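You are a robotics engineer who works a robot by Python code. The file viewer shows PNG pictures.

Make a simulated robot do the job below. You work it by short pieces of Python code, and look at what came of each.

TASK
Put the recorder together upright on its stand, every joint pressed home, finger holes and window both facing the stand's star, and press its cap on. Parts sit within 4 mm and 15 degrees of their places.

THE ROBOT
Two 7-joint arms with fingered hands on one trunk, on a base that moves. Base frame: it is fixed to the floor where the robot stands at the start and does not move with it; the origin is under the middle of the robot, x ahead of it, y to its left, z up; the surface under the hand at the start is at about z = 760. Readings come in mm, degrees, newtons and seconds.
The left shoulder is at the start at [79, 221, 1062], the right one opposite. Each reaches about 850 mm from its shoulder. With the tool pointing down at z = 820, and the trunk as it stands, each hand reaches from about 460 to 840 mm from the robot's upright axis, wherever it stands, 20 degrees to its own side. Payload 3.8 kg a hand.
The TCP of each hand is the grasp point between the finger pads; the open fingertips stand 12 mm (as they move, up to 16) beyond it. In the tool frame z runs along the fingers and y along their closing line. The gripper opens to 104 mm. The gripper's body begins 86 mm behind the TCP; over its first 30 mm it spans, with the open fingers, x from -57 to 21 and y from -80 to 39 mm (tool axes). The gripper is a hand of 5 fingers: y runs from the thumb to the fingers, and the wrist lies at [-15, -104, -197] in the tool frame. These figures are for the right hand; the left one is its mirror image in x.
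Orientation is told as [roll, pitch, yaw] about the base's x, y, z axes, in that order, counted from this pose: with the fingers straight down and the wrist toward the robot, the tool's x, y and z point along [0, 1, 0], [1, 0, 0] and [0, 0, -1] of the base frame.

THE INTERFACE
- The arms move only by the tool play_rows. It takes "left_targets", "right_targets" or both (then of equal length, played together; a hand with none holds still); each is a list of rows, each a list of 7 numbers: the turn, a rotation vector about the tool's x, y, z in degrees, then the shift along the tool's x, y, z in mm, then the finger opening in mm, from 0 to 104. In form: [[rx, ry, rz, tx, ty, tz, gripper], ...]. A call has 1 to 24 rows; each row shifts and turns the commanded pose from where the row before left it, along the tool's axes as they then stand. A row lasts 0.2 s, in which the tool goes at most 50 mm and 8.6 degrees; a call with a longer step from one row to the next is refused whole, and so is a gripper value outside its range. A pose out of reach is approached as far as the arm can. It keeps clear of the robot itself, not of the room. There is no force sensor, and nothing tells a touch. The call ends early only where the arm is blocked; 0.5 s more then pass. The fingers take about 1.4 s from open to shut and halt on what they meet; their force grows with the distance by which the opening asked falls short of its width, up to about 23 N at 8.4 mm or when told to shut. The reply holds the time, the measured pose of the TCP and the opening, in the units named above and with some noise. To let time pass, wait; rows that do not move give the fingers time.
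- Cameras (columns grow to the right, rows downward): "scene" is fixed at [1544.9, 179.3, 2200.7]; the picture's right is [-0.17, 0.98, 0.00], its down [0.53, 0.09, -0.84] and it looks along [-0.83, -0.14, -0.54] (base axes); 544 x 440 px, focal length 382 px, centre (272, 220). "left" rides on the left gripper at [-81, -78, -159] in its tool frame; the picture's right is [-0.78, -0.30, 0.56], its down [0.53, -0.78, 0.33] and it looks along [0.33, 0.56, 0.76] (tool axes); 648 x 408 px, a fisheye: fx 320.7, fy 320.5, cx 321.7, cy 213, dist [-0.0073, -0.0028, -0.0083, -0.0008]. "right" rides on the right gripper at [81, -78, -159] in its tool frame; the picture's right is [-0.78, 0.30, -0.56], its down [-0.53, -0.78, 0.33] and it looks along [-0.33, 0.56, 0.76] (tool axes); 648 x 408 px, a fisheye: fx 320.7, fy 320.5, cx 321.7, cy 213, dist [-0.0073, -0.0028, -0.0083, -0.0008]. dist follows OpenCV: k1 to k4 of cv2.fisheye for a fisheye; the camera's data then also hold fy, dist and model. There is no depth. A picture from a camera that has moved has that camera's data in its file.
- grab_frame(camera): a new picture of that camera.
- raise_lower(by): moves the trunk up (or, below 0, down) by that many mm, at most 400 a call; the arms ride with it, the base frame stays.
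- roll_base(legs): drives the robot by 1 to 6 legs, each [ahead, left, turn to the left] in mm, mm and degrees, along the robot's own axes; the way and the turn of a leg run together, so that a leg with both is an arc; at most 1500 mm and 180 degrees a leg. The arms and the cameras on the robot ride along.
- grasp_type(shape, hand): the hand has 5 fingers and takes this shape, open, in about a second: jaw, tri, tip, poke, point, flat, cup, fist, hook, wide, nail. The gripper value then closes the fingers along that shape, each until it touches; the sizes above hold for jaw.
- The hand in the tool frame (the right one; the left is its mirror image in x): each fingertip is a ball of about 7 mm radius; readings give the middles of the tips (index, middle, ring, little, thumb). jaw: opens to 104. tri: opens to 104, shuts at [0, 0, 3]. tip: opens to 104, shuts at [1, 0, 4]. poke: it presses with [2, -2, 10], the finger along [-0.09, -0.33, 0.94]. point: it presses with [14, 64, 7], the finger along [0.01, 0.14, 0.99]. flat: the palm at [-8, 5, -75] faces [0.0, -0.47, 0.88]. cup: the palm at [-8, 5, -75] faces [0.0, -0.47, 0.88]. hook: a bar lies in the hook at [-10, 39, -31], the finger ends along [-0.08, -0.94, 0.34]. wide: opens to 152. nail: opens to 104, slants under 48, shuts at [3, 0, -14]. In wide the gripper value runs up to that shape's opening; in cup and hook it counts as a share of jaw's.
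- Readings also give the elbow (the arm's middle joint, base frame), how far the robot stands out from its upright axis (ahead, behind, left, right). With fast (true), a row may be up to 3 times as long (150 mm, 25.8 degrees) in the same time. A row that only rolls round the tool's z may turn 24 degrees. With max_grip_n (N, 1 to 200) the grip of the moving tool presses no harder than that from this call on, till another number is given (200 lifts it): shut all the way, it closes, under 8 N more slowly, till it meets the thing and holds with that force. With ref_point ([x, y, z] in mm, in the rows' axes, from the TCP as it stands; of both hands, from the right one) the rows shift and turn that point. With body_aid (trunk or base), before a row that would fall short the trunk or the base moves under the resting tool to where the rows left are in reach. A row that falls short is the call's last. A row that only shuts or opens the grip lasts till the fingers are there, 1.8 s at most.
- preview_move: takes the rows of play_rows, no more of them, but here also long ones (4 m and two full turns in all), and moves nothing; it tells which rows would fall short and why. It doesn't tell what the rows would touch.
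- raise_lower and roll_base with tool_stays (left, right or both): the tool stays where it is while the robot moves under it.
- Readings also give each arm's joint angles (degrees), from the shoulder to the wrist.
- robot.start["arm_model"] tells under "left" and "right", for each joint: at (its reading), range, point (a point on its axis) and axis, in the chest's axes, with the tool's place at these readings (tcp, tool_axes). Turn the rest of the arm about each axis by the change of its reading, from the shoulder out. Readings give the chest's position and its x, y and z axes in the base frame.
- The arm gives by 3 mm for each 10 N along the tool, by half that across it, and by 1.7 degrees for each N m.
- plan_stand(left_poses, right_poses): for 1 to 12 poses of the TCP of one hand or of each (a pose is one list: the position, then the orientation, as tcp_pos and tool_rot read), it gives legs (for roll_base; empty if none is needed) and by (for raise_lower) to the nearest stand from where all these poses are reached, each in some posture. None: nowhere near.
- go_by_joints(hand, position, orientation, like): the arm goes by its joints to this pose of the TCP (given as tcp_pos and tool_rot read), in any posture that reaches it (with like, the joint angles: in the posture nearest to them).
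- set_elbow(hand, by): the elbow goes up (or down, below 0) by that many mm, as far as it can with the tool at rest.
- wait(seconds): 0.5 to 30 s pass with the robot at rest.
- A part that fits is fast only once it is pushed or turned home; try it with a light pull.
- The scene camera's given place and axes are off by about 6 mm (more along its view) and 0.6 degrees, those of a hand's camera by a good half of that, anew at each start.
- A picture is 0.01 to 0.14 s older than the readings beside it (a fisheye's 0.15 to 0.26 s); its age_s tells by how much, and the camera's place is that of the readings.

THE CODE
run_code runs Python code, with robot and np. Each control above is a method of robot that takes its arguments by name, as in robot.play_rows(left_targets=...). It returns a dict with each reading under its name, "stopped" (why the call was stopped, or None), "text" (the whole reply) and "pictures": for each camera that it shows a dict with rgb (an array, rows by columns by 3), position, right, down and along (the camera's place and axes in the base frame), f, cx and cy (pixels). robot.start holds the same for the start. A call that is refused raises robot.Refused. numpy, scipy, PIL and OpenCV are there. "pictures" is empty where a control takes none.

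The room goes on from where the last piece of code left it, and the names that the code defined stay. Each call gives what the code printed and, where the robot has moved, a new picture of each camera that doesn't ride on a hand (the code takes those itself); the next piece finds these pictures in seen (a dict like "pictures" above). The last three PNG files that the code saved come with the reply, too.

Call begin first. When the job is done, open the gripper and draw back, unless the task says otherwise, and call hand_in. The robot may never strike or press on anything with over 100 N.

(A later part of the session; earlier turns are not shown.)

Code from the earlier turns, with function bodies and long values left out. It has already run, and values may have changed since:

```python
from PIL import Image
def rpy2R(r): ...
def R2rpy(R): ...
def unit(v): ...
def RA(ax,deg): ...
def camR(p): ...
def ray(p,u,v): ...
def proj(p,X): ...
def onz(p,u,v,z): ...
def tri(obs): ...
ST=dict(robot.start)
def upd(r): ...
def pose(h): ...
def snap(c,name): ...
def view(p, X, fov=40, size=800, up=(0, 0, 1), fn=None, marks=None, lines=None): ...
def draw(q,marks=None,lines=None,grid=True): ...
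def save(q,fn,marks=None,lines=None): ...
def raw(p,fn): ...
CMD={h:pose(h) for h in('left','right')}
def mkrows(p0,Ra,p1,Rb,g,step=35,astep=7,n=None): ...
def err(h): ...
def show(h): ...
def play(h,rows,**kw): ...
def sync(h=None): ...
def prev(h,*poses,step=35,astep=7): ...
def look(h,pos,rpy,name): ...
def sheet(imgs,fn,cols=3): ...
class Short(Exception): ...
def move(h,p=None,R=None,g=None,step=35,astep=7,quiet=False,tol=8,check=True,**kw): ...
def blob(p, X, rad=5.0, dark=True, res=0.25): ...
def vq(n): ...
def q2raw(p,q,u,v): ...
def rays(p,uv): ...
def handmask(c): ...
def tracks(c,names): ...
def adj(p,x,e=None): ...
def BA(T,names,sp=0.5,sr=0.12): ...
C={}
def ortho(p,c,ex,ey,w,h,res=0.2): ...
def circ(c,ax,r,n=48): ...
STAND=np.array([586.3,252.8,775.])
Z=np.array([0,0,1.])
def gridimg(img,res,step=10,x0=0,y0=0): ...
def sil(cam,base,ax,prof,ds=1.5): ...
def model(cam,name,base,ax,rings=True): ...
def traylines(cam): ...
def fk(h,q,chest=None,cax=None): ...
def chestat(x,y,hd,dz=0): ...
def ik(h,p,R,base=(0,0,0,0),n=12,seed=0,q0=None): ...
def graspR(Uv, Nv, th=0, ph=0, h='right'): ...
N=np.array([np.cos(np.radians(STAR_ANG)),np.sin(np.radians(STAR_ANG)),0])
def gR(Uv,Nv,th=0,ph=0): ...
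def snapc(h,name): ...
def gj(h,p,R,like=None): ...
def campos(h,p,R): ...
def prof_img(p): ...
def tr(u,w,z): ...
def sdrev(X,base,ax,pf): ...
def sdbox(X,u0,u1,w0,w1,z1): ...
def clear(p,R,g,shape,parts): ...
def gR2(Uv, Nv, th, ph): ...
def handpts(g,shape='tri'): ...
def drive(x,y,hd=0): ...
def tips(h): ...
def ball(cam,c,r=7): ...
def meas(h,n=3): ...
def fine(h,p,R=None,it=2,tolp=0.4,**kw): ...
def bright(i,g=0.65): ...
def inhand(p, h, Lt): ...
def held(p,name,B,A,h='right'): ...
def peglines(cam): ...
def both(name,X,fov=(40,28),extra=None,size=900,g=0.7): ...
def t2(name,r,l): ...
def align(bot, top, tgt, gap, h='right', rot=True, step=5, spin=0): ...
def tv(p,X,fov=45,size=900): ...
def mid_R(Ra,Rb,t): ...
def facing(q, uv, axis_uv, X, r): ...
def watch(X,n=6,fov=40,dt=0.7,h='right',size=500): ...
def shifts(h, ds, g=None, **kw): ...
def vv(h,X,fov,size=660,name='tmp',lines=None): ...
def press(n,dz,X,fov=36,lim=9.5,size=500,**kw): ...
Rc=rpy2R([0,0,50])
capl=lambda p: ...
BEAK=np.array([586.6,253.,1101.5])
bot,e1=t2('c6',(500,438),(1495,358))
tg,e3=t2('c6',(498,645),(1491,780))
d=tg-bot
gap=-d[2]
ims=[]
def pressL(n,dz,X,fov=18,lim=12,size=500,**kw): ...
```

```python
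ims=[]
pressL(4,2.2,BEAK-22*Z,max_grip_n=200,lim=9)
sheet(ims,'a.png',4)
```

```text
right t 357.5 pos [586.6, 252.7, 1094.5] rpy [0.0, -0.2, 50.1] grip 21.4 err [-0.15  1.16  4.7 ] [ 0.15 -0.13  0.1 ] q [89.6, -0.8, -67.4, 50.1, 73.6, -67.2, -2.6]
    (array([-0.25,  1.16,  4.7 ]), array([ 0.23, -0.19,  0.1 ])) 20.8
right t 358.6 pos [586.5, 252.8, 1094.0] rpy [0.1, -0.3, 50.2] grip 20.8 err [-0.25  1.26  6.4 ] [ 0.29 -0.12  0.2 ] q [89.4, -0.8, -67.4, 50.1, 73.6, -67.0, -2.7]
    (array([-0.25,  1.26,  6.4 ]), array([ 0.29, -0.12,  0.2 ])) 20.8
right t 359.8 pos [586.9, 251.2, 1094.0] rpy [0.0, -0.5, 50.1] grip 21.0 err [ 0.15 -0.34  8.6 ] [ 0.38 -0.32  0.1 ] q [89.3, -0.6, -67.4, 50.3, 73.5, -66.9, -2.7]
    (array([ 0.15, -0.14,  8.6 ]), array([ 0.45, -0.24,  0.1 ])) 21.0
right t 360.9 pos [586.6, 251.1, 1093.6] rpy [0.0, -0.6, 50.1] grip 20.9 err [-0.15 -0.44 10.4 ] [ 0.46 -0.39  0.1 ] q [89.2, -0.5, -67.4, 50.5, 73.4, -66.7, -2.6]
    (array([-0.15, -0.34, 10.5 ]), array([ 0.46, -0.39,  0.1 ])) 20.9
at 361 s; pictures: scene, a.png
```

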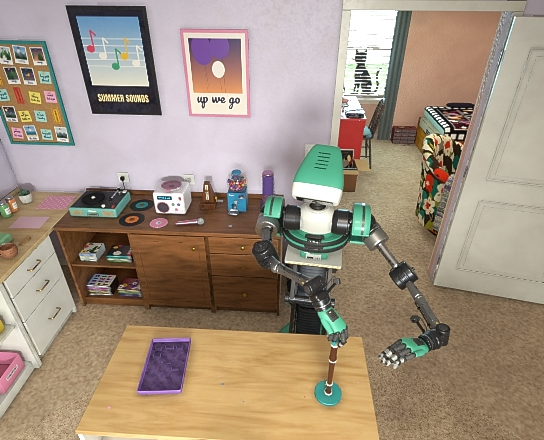

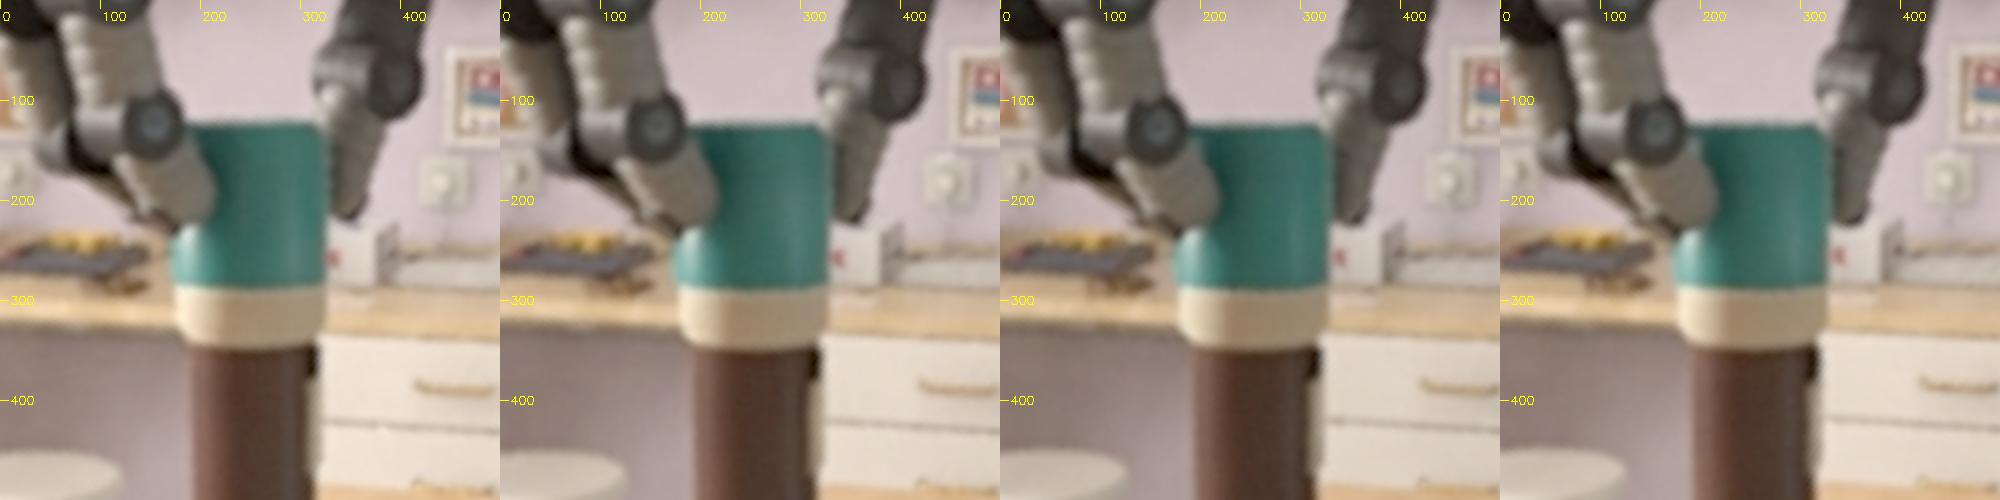

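```python
shifts('right',[[0,0,2.5]]*4);upd(robot.wait(seconds=0.6));show('right')
ims=[vv('left',BEAK-22*Z,18,700),vv('left',STAND+20*Z,16,700)]
shifts('right',[[0,0,1.5]]*3);upd(robot.wait(seconds=0.8));show('right')
ims+=[vv('left',BEAK-22*Z,18,700),vv('left',STAND+20*Z,16,700)]
sheet(ims,'a.png',2)
```

```text
right t 362.3 pos [586.8, 251.8, 1094.3] rpy [0.1, -0.1, 50.1] grip 20.8 err [0.05 0.26 1.1 ] [0.14 0.01 0.1 ] q [89.5, -0.7, -67.2, 50.3, 73.4, -67.5, -2.6]
right t 362.9 pos [586.6, 252.1, 1094.3] rpy [0.1, -0.1, 50.1] grip 20.8 err [-0.15  0.56  1.1 ] [0.14 0.01 0.1 ] q [89.5, -0.7, -67.2, 50.2, 73.4, -67.5, -2.6]
right t 363.9 pos [586.7, 251.4, 1098.2] rpy [0.1, -0.1, 50.1] grip 20.7 err [-0.05 -0.14  0.5 ] [0.14 0.01 0.1 ] q [89.9, -1.0, -67.0, 49.7, 73.5, -67.8, -2.8]
right t 364.7 pos [586.8, 251.5, 1097.9] rpy [0.1, -0.1, 50.1] grip 20.7 err [ 0.05 -0.04  0.2 ] [0.14 0.01 0.1 ] q [89.9, -1.0, -67.0, 49.7, 73.5, -67.8, -2.8]
at 365 s; pictures: scene, a.png
```

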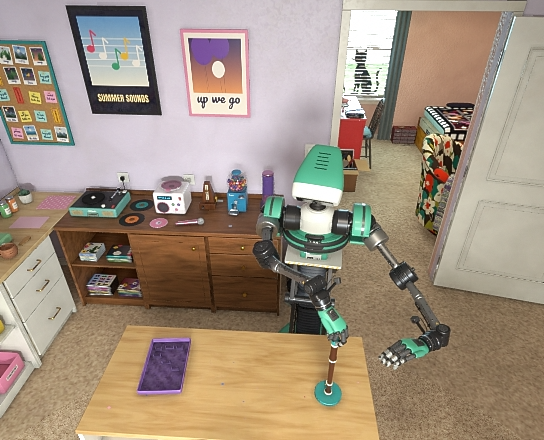

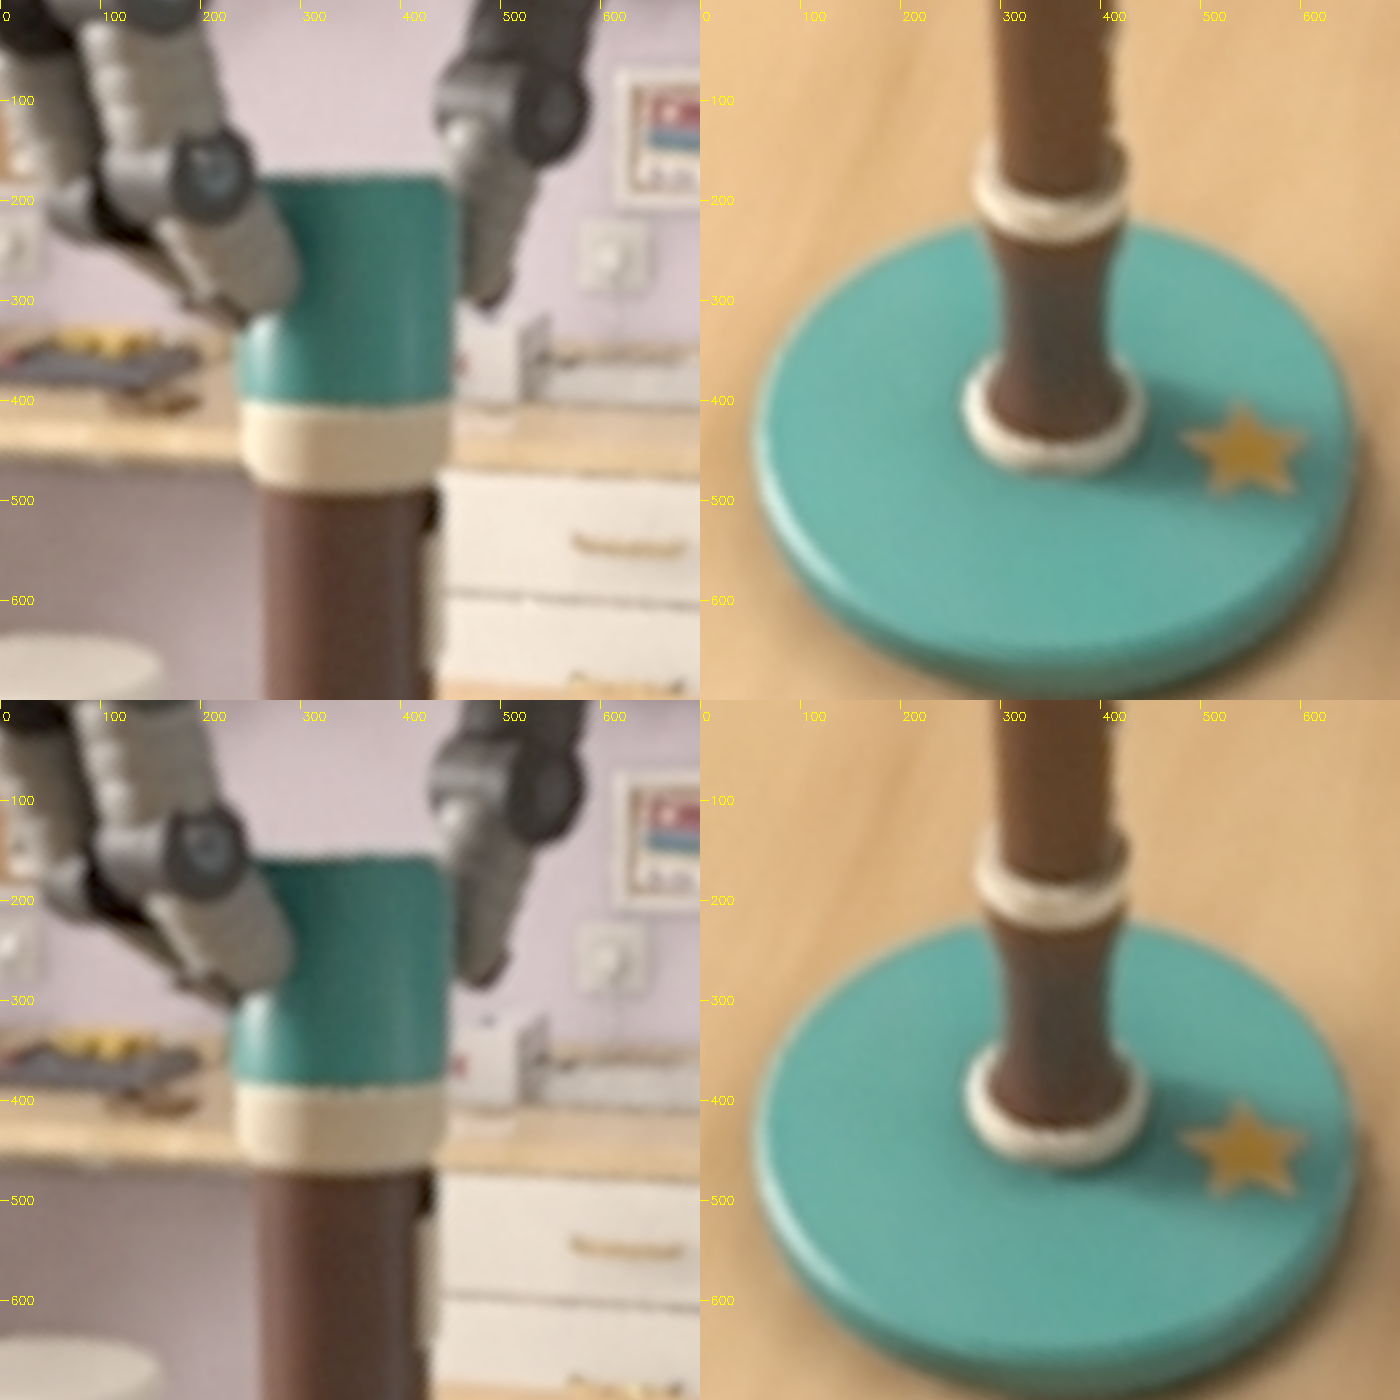

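```python
shifts('right',[[0,0,-1.5]]*5);upd(robot.wait(seconds=0.6));show('right')
shifts('right',[[0,0,1.5]]*2);upd(robot.wait(seconds=0.5));show('right')
move('right',g=56);upd(robot.wait(seconds=0.5))
move('right',CMD['right'][0]+55*Z,step=6)
move('right',[500,130,1180],Rc,step=20)
move('right',g=104)
upd(robot.wait(seconds=2))
sheet([vv('left',STAND+190*Z,66,1000,'z1')],'a.png',1)
```

```text
right t 365.9 pos [586.2, 252.1, 1095.0] rpy [0.1, -0.2, 50.1] grip 20.7 err [-0.55  0.56  4.8 ] [ 0.22 -0.05  0.1 ] q [89.3, -0.7, -67.0, 50.3, 73.2, -67.3, -2.6]
right t 366.5 pos [586.2, 252.0, 1095.0] rpy [0.1, -0.2, 50.1] grip 20.7 err [-0.55  0.46  4.8 ] [ 0.22 -0.05  0.1 ] q [89.3, -0.7, -67.0, 50.3, 73.2, -67.3, -2.6]
right t 366.9 pos [586.2, 252.1, 1095.3] rpy [0.1, -0.1, 50.1] grip 20.7 err [-0.55  0.56  2.1 ] [0.14 0.01 0.1 ] q [89.4, -0.7, -67.0, 50.3, 73.2, -67.5, -2.6]
right t 367.4 pos [586.2, 252.2, 1095.3] rpy [0.1, -0.1, 50.1] grip 20.7 err [-0.55  0.66  2.1 ] [0.14 0.01 0.1 ] q [89.4, -0.7, -67.0, 50.3, 73.2, -67.5, -2.6]
right t 369.2 pos [587.2, 251.6, 1094.2] rpy [0.2, 0.0, 50.2] grip 56.1 err [0.45 0.06 1.  ] [0.13 0.15 0.2 ] q [89.4, -0.9, -67.0, 50.0, 73.2, -67.5, -2.7]
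right t 372.2 pos [587.0, 251.1, 1150.1] rpy [0.2, 0.0, 50.2] grip 56.1 err [ 0.25 -0.44  1.9 ] [0.13 0.15 0.2 ] q [99.0, -2.1, -72.0, 45.1, 83.2, -69.2, -3.6]
right t 374.3 pos [501.5, 129.7, 1179.9] rpy [0.2, 0.0, 50.2] grip 56.1 err [ 1.5 -0.3 -0.1] [0.13 0.15 0.2 ] q [97.4, 30.1, -70.1, 89.1, 87.0, -75.2, 9.6]
right t 375.5 pos [500.6, 128.2, 1181.1] rpy [0.2, 0.0, 50.2] grip 103.1 err [ 0.6 -1.8  1.1] [0.13 0.15 0.2 ] q [97.5, 30.2, -70.1, 89.2, 87.0, -75.3, 9.7]
at 378 s; pictures: scene, a.png
```

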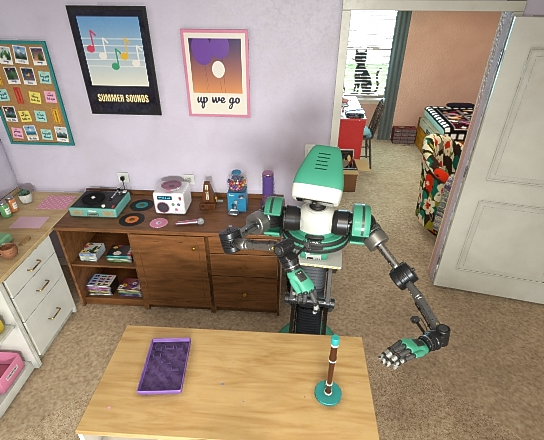

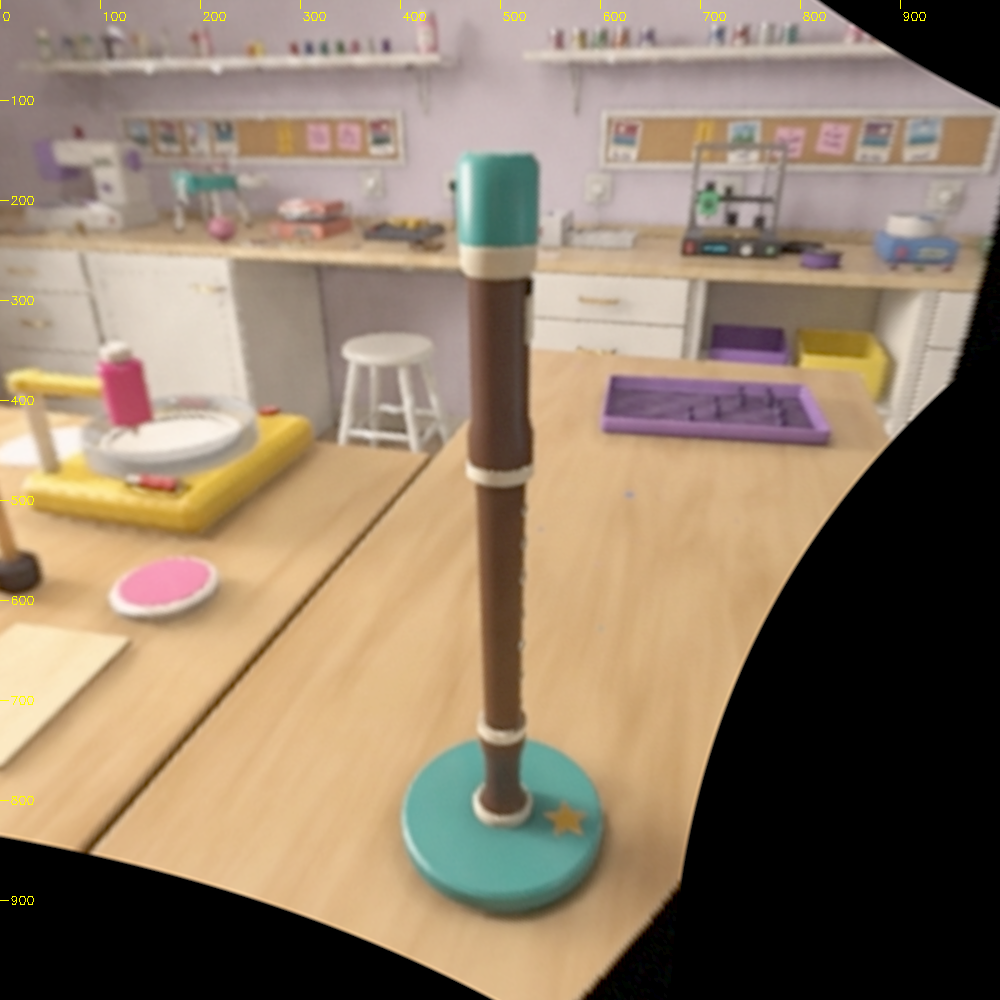

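```python
Rv=gR2(Z,N,28,-5)
move('right',[450,150,1120],mid_R(Rc,Rv,0.5),step=20)
move('right',[465,290,1040],Rv,step=20)
upd(robot.wait(seconds=1))
i1=vv('right',STAND+165*Z,72,1100,'z2');print(C['z2']['position'])
i2=vv('right',STAND+260*Z,30,550,'z3');i3=vv('right',STAND+45*Z,24,550,'z4')
Image.fromarray(np.hstack([i1,np.vstack([i2,i3])])).save('a.png')
```

```text
right t 379.2 pos [449.4, 150.9, 1121.1] rpy [-31.0, -5.5, 69.8] grip 103.1 err [-0.6  0.9  1.1] [-0.11  0.04 -0.25] q [92.2, 38.9, -77.8, 120.3, 57.6, -63.4, 8.3]
right t 381.3 pos [465.3, 289.7, 1040.3] rpy [-61.6, 0.0, 89.9] grip 103.1 err [ 0.3 -0.3  0.3] [ 0.   0.4 -0.2] q [84.6, 16.5, -95.2, 108.9, 13.4, -54.0, 6.9]
[ 293.32  216.24 1045.3 ]
at 382 s; pictures: scene, a.png
```

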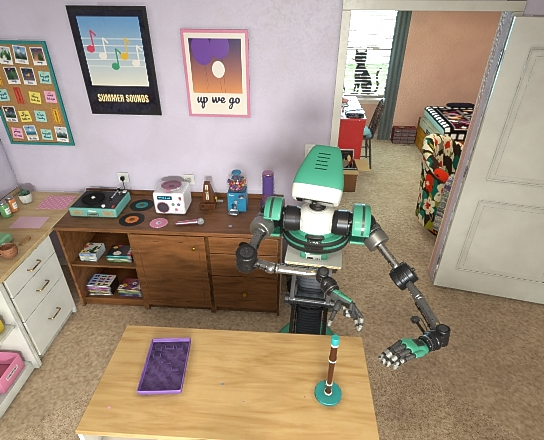

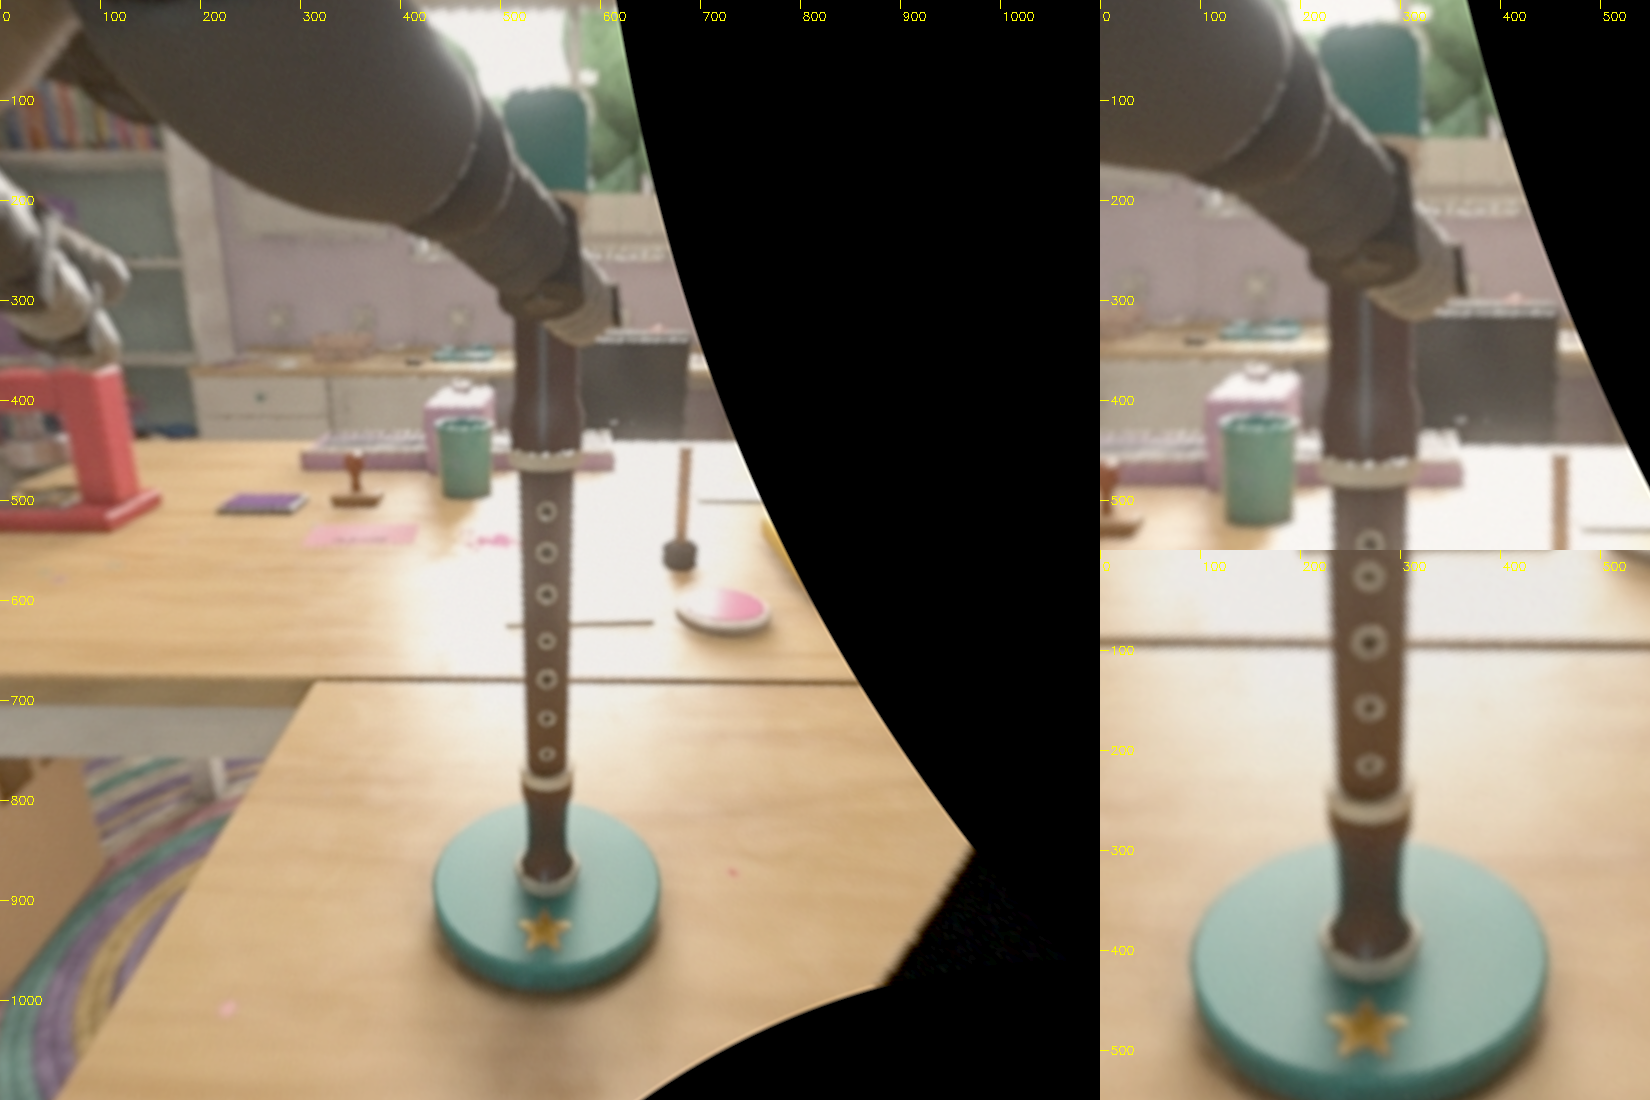

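```python
move('right',[455,310,1120],Rv,step=20)
upd(robot.wait(seconds=1))
i1=vv('right',STAND+185*Z,62,1100,'z5');i2=vv('right',STAND+265*Z,26,1100,'z6')
sheet([i1,i2],'a.png',2);print(C['z5']['position'])
move('right',[440,60,1150],mid_R(Rc,Rv,0.5),step=25)
move('left',[520,600,1150],rpy2R([0,-35,-40]),step=25)
upd(robot.wait(seconds=2))
```

```text
right t 383.7 pos [455.4, 309.4, 1121.9] rpy [-61.6, 0.0, 89.8] grip 103.1 err [ 0.4 -0.6  1.9] [ 0.   0.4 -0.3] q [93.2, 13.0, -89.2, 109.4, 26.4, -59.0, 2.8]
[ 283.92  235.84 1125.69]
right t 387.5 pos [439.2, 59.6, 1152.1] rpy [-31.1, -5.8, 70.1] grip 103.1 err [-0.8 -0.4  2.1] [ 0.14 -0.16  0.04] q [96.4, 57.4, -74.7, 127.3, 72.1, -59.8, -2.9]
left t 389.7 pos [519.3, 598.4, 1150.3] rpy [0.1, -35.4, -39.9] grip 103.6 err [-0.7 -1.6  0.3] [-0.19 -0.36  0.16] q [39.6, 77.3, -18.0, 72.9, -45.4, 61.2, 117.8]
at 392 s; pictures: scene
```

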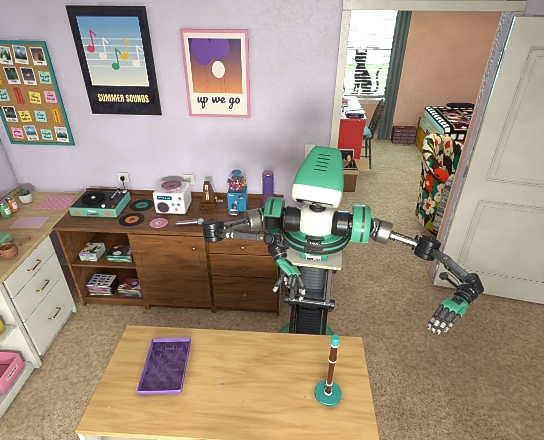

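View /workdir/runs/start0/a.png

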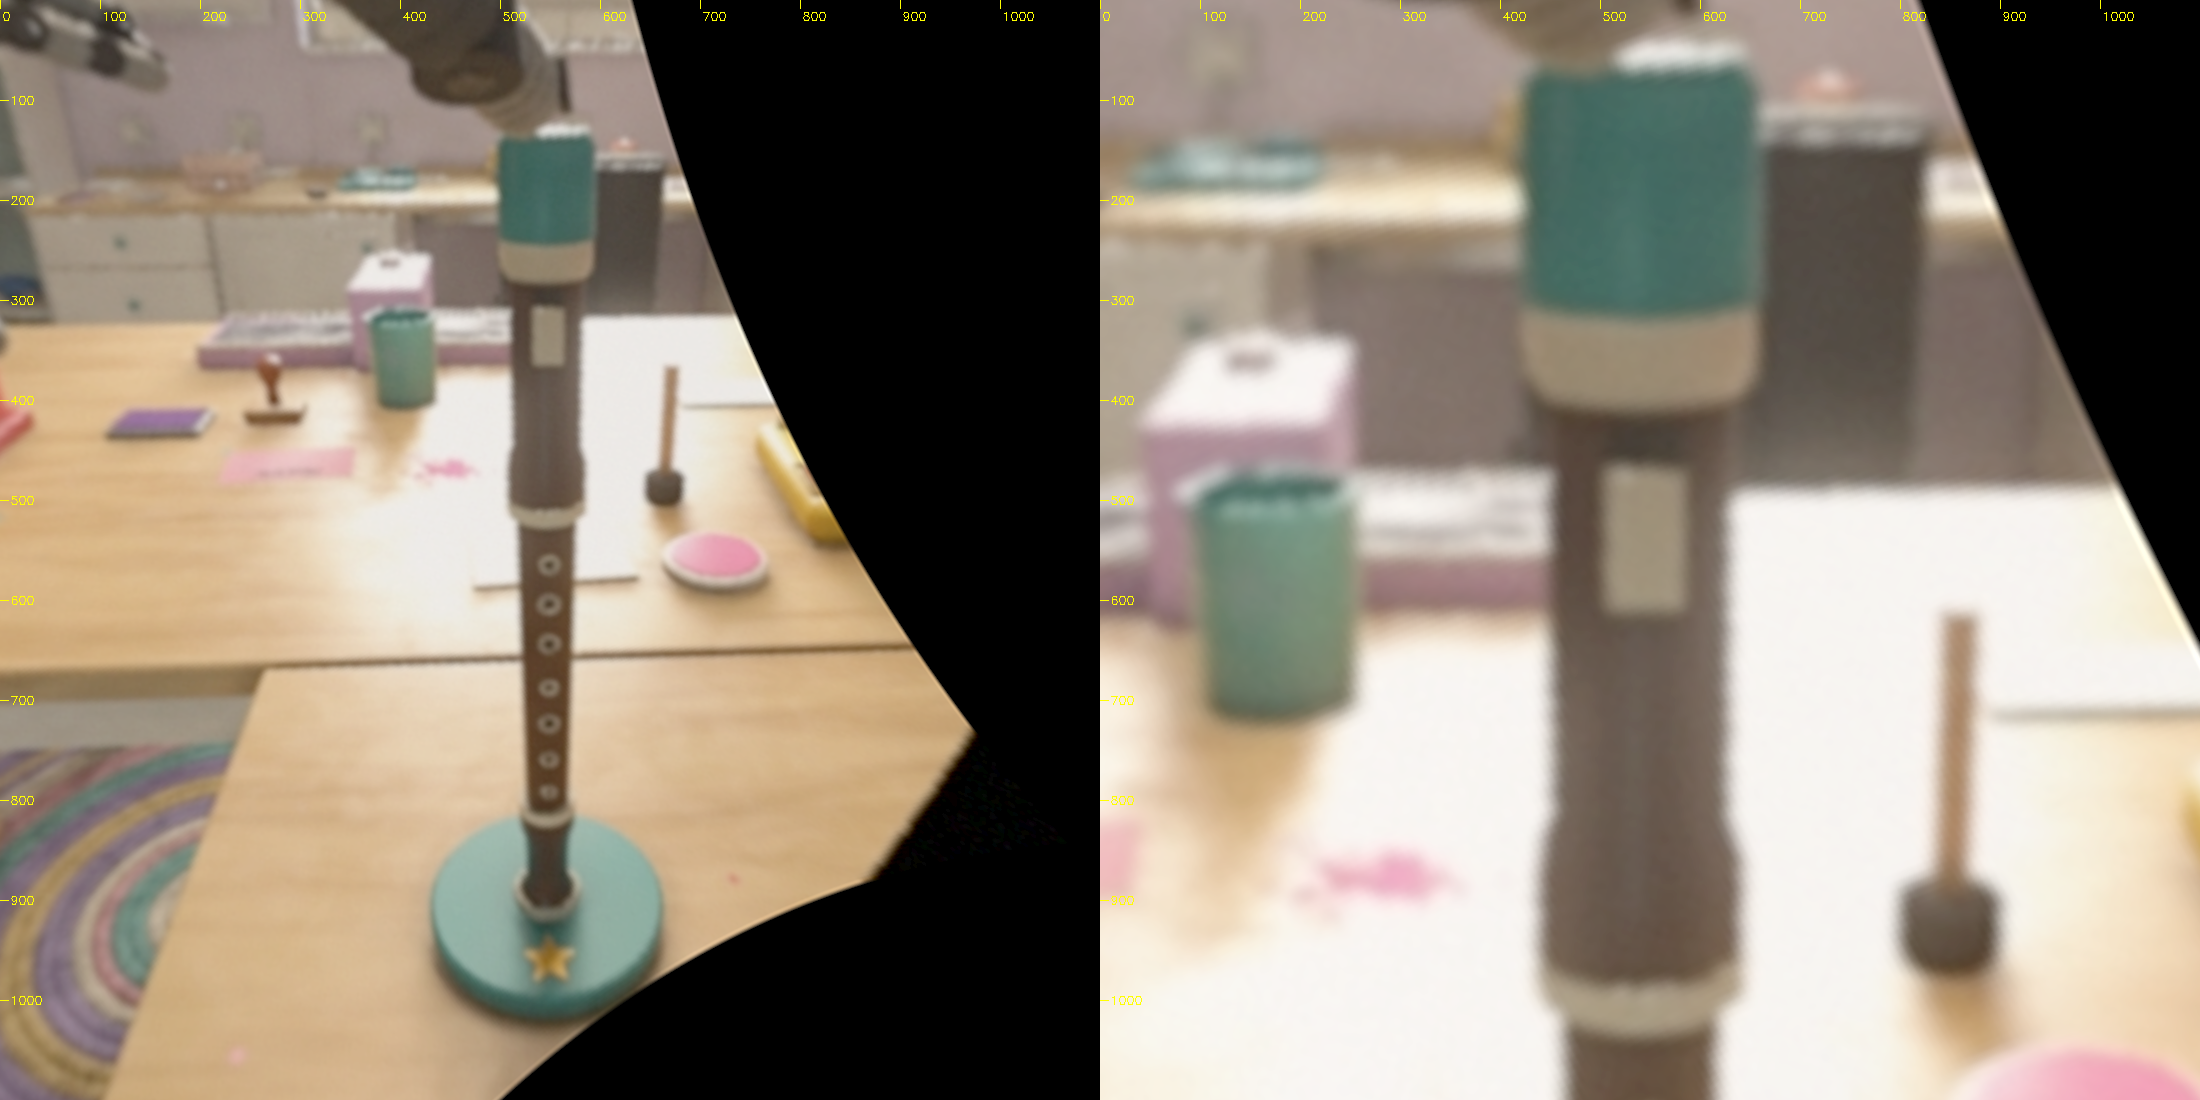

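Request:
hand_in()

```text
Handed in.
```

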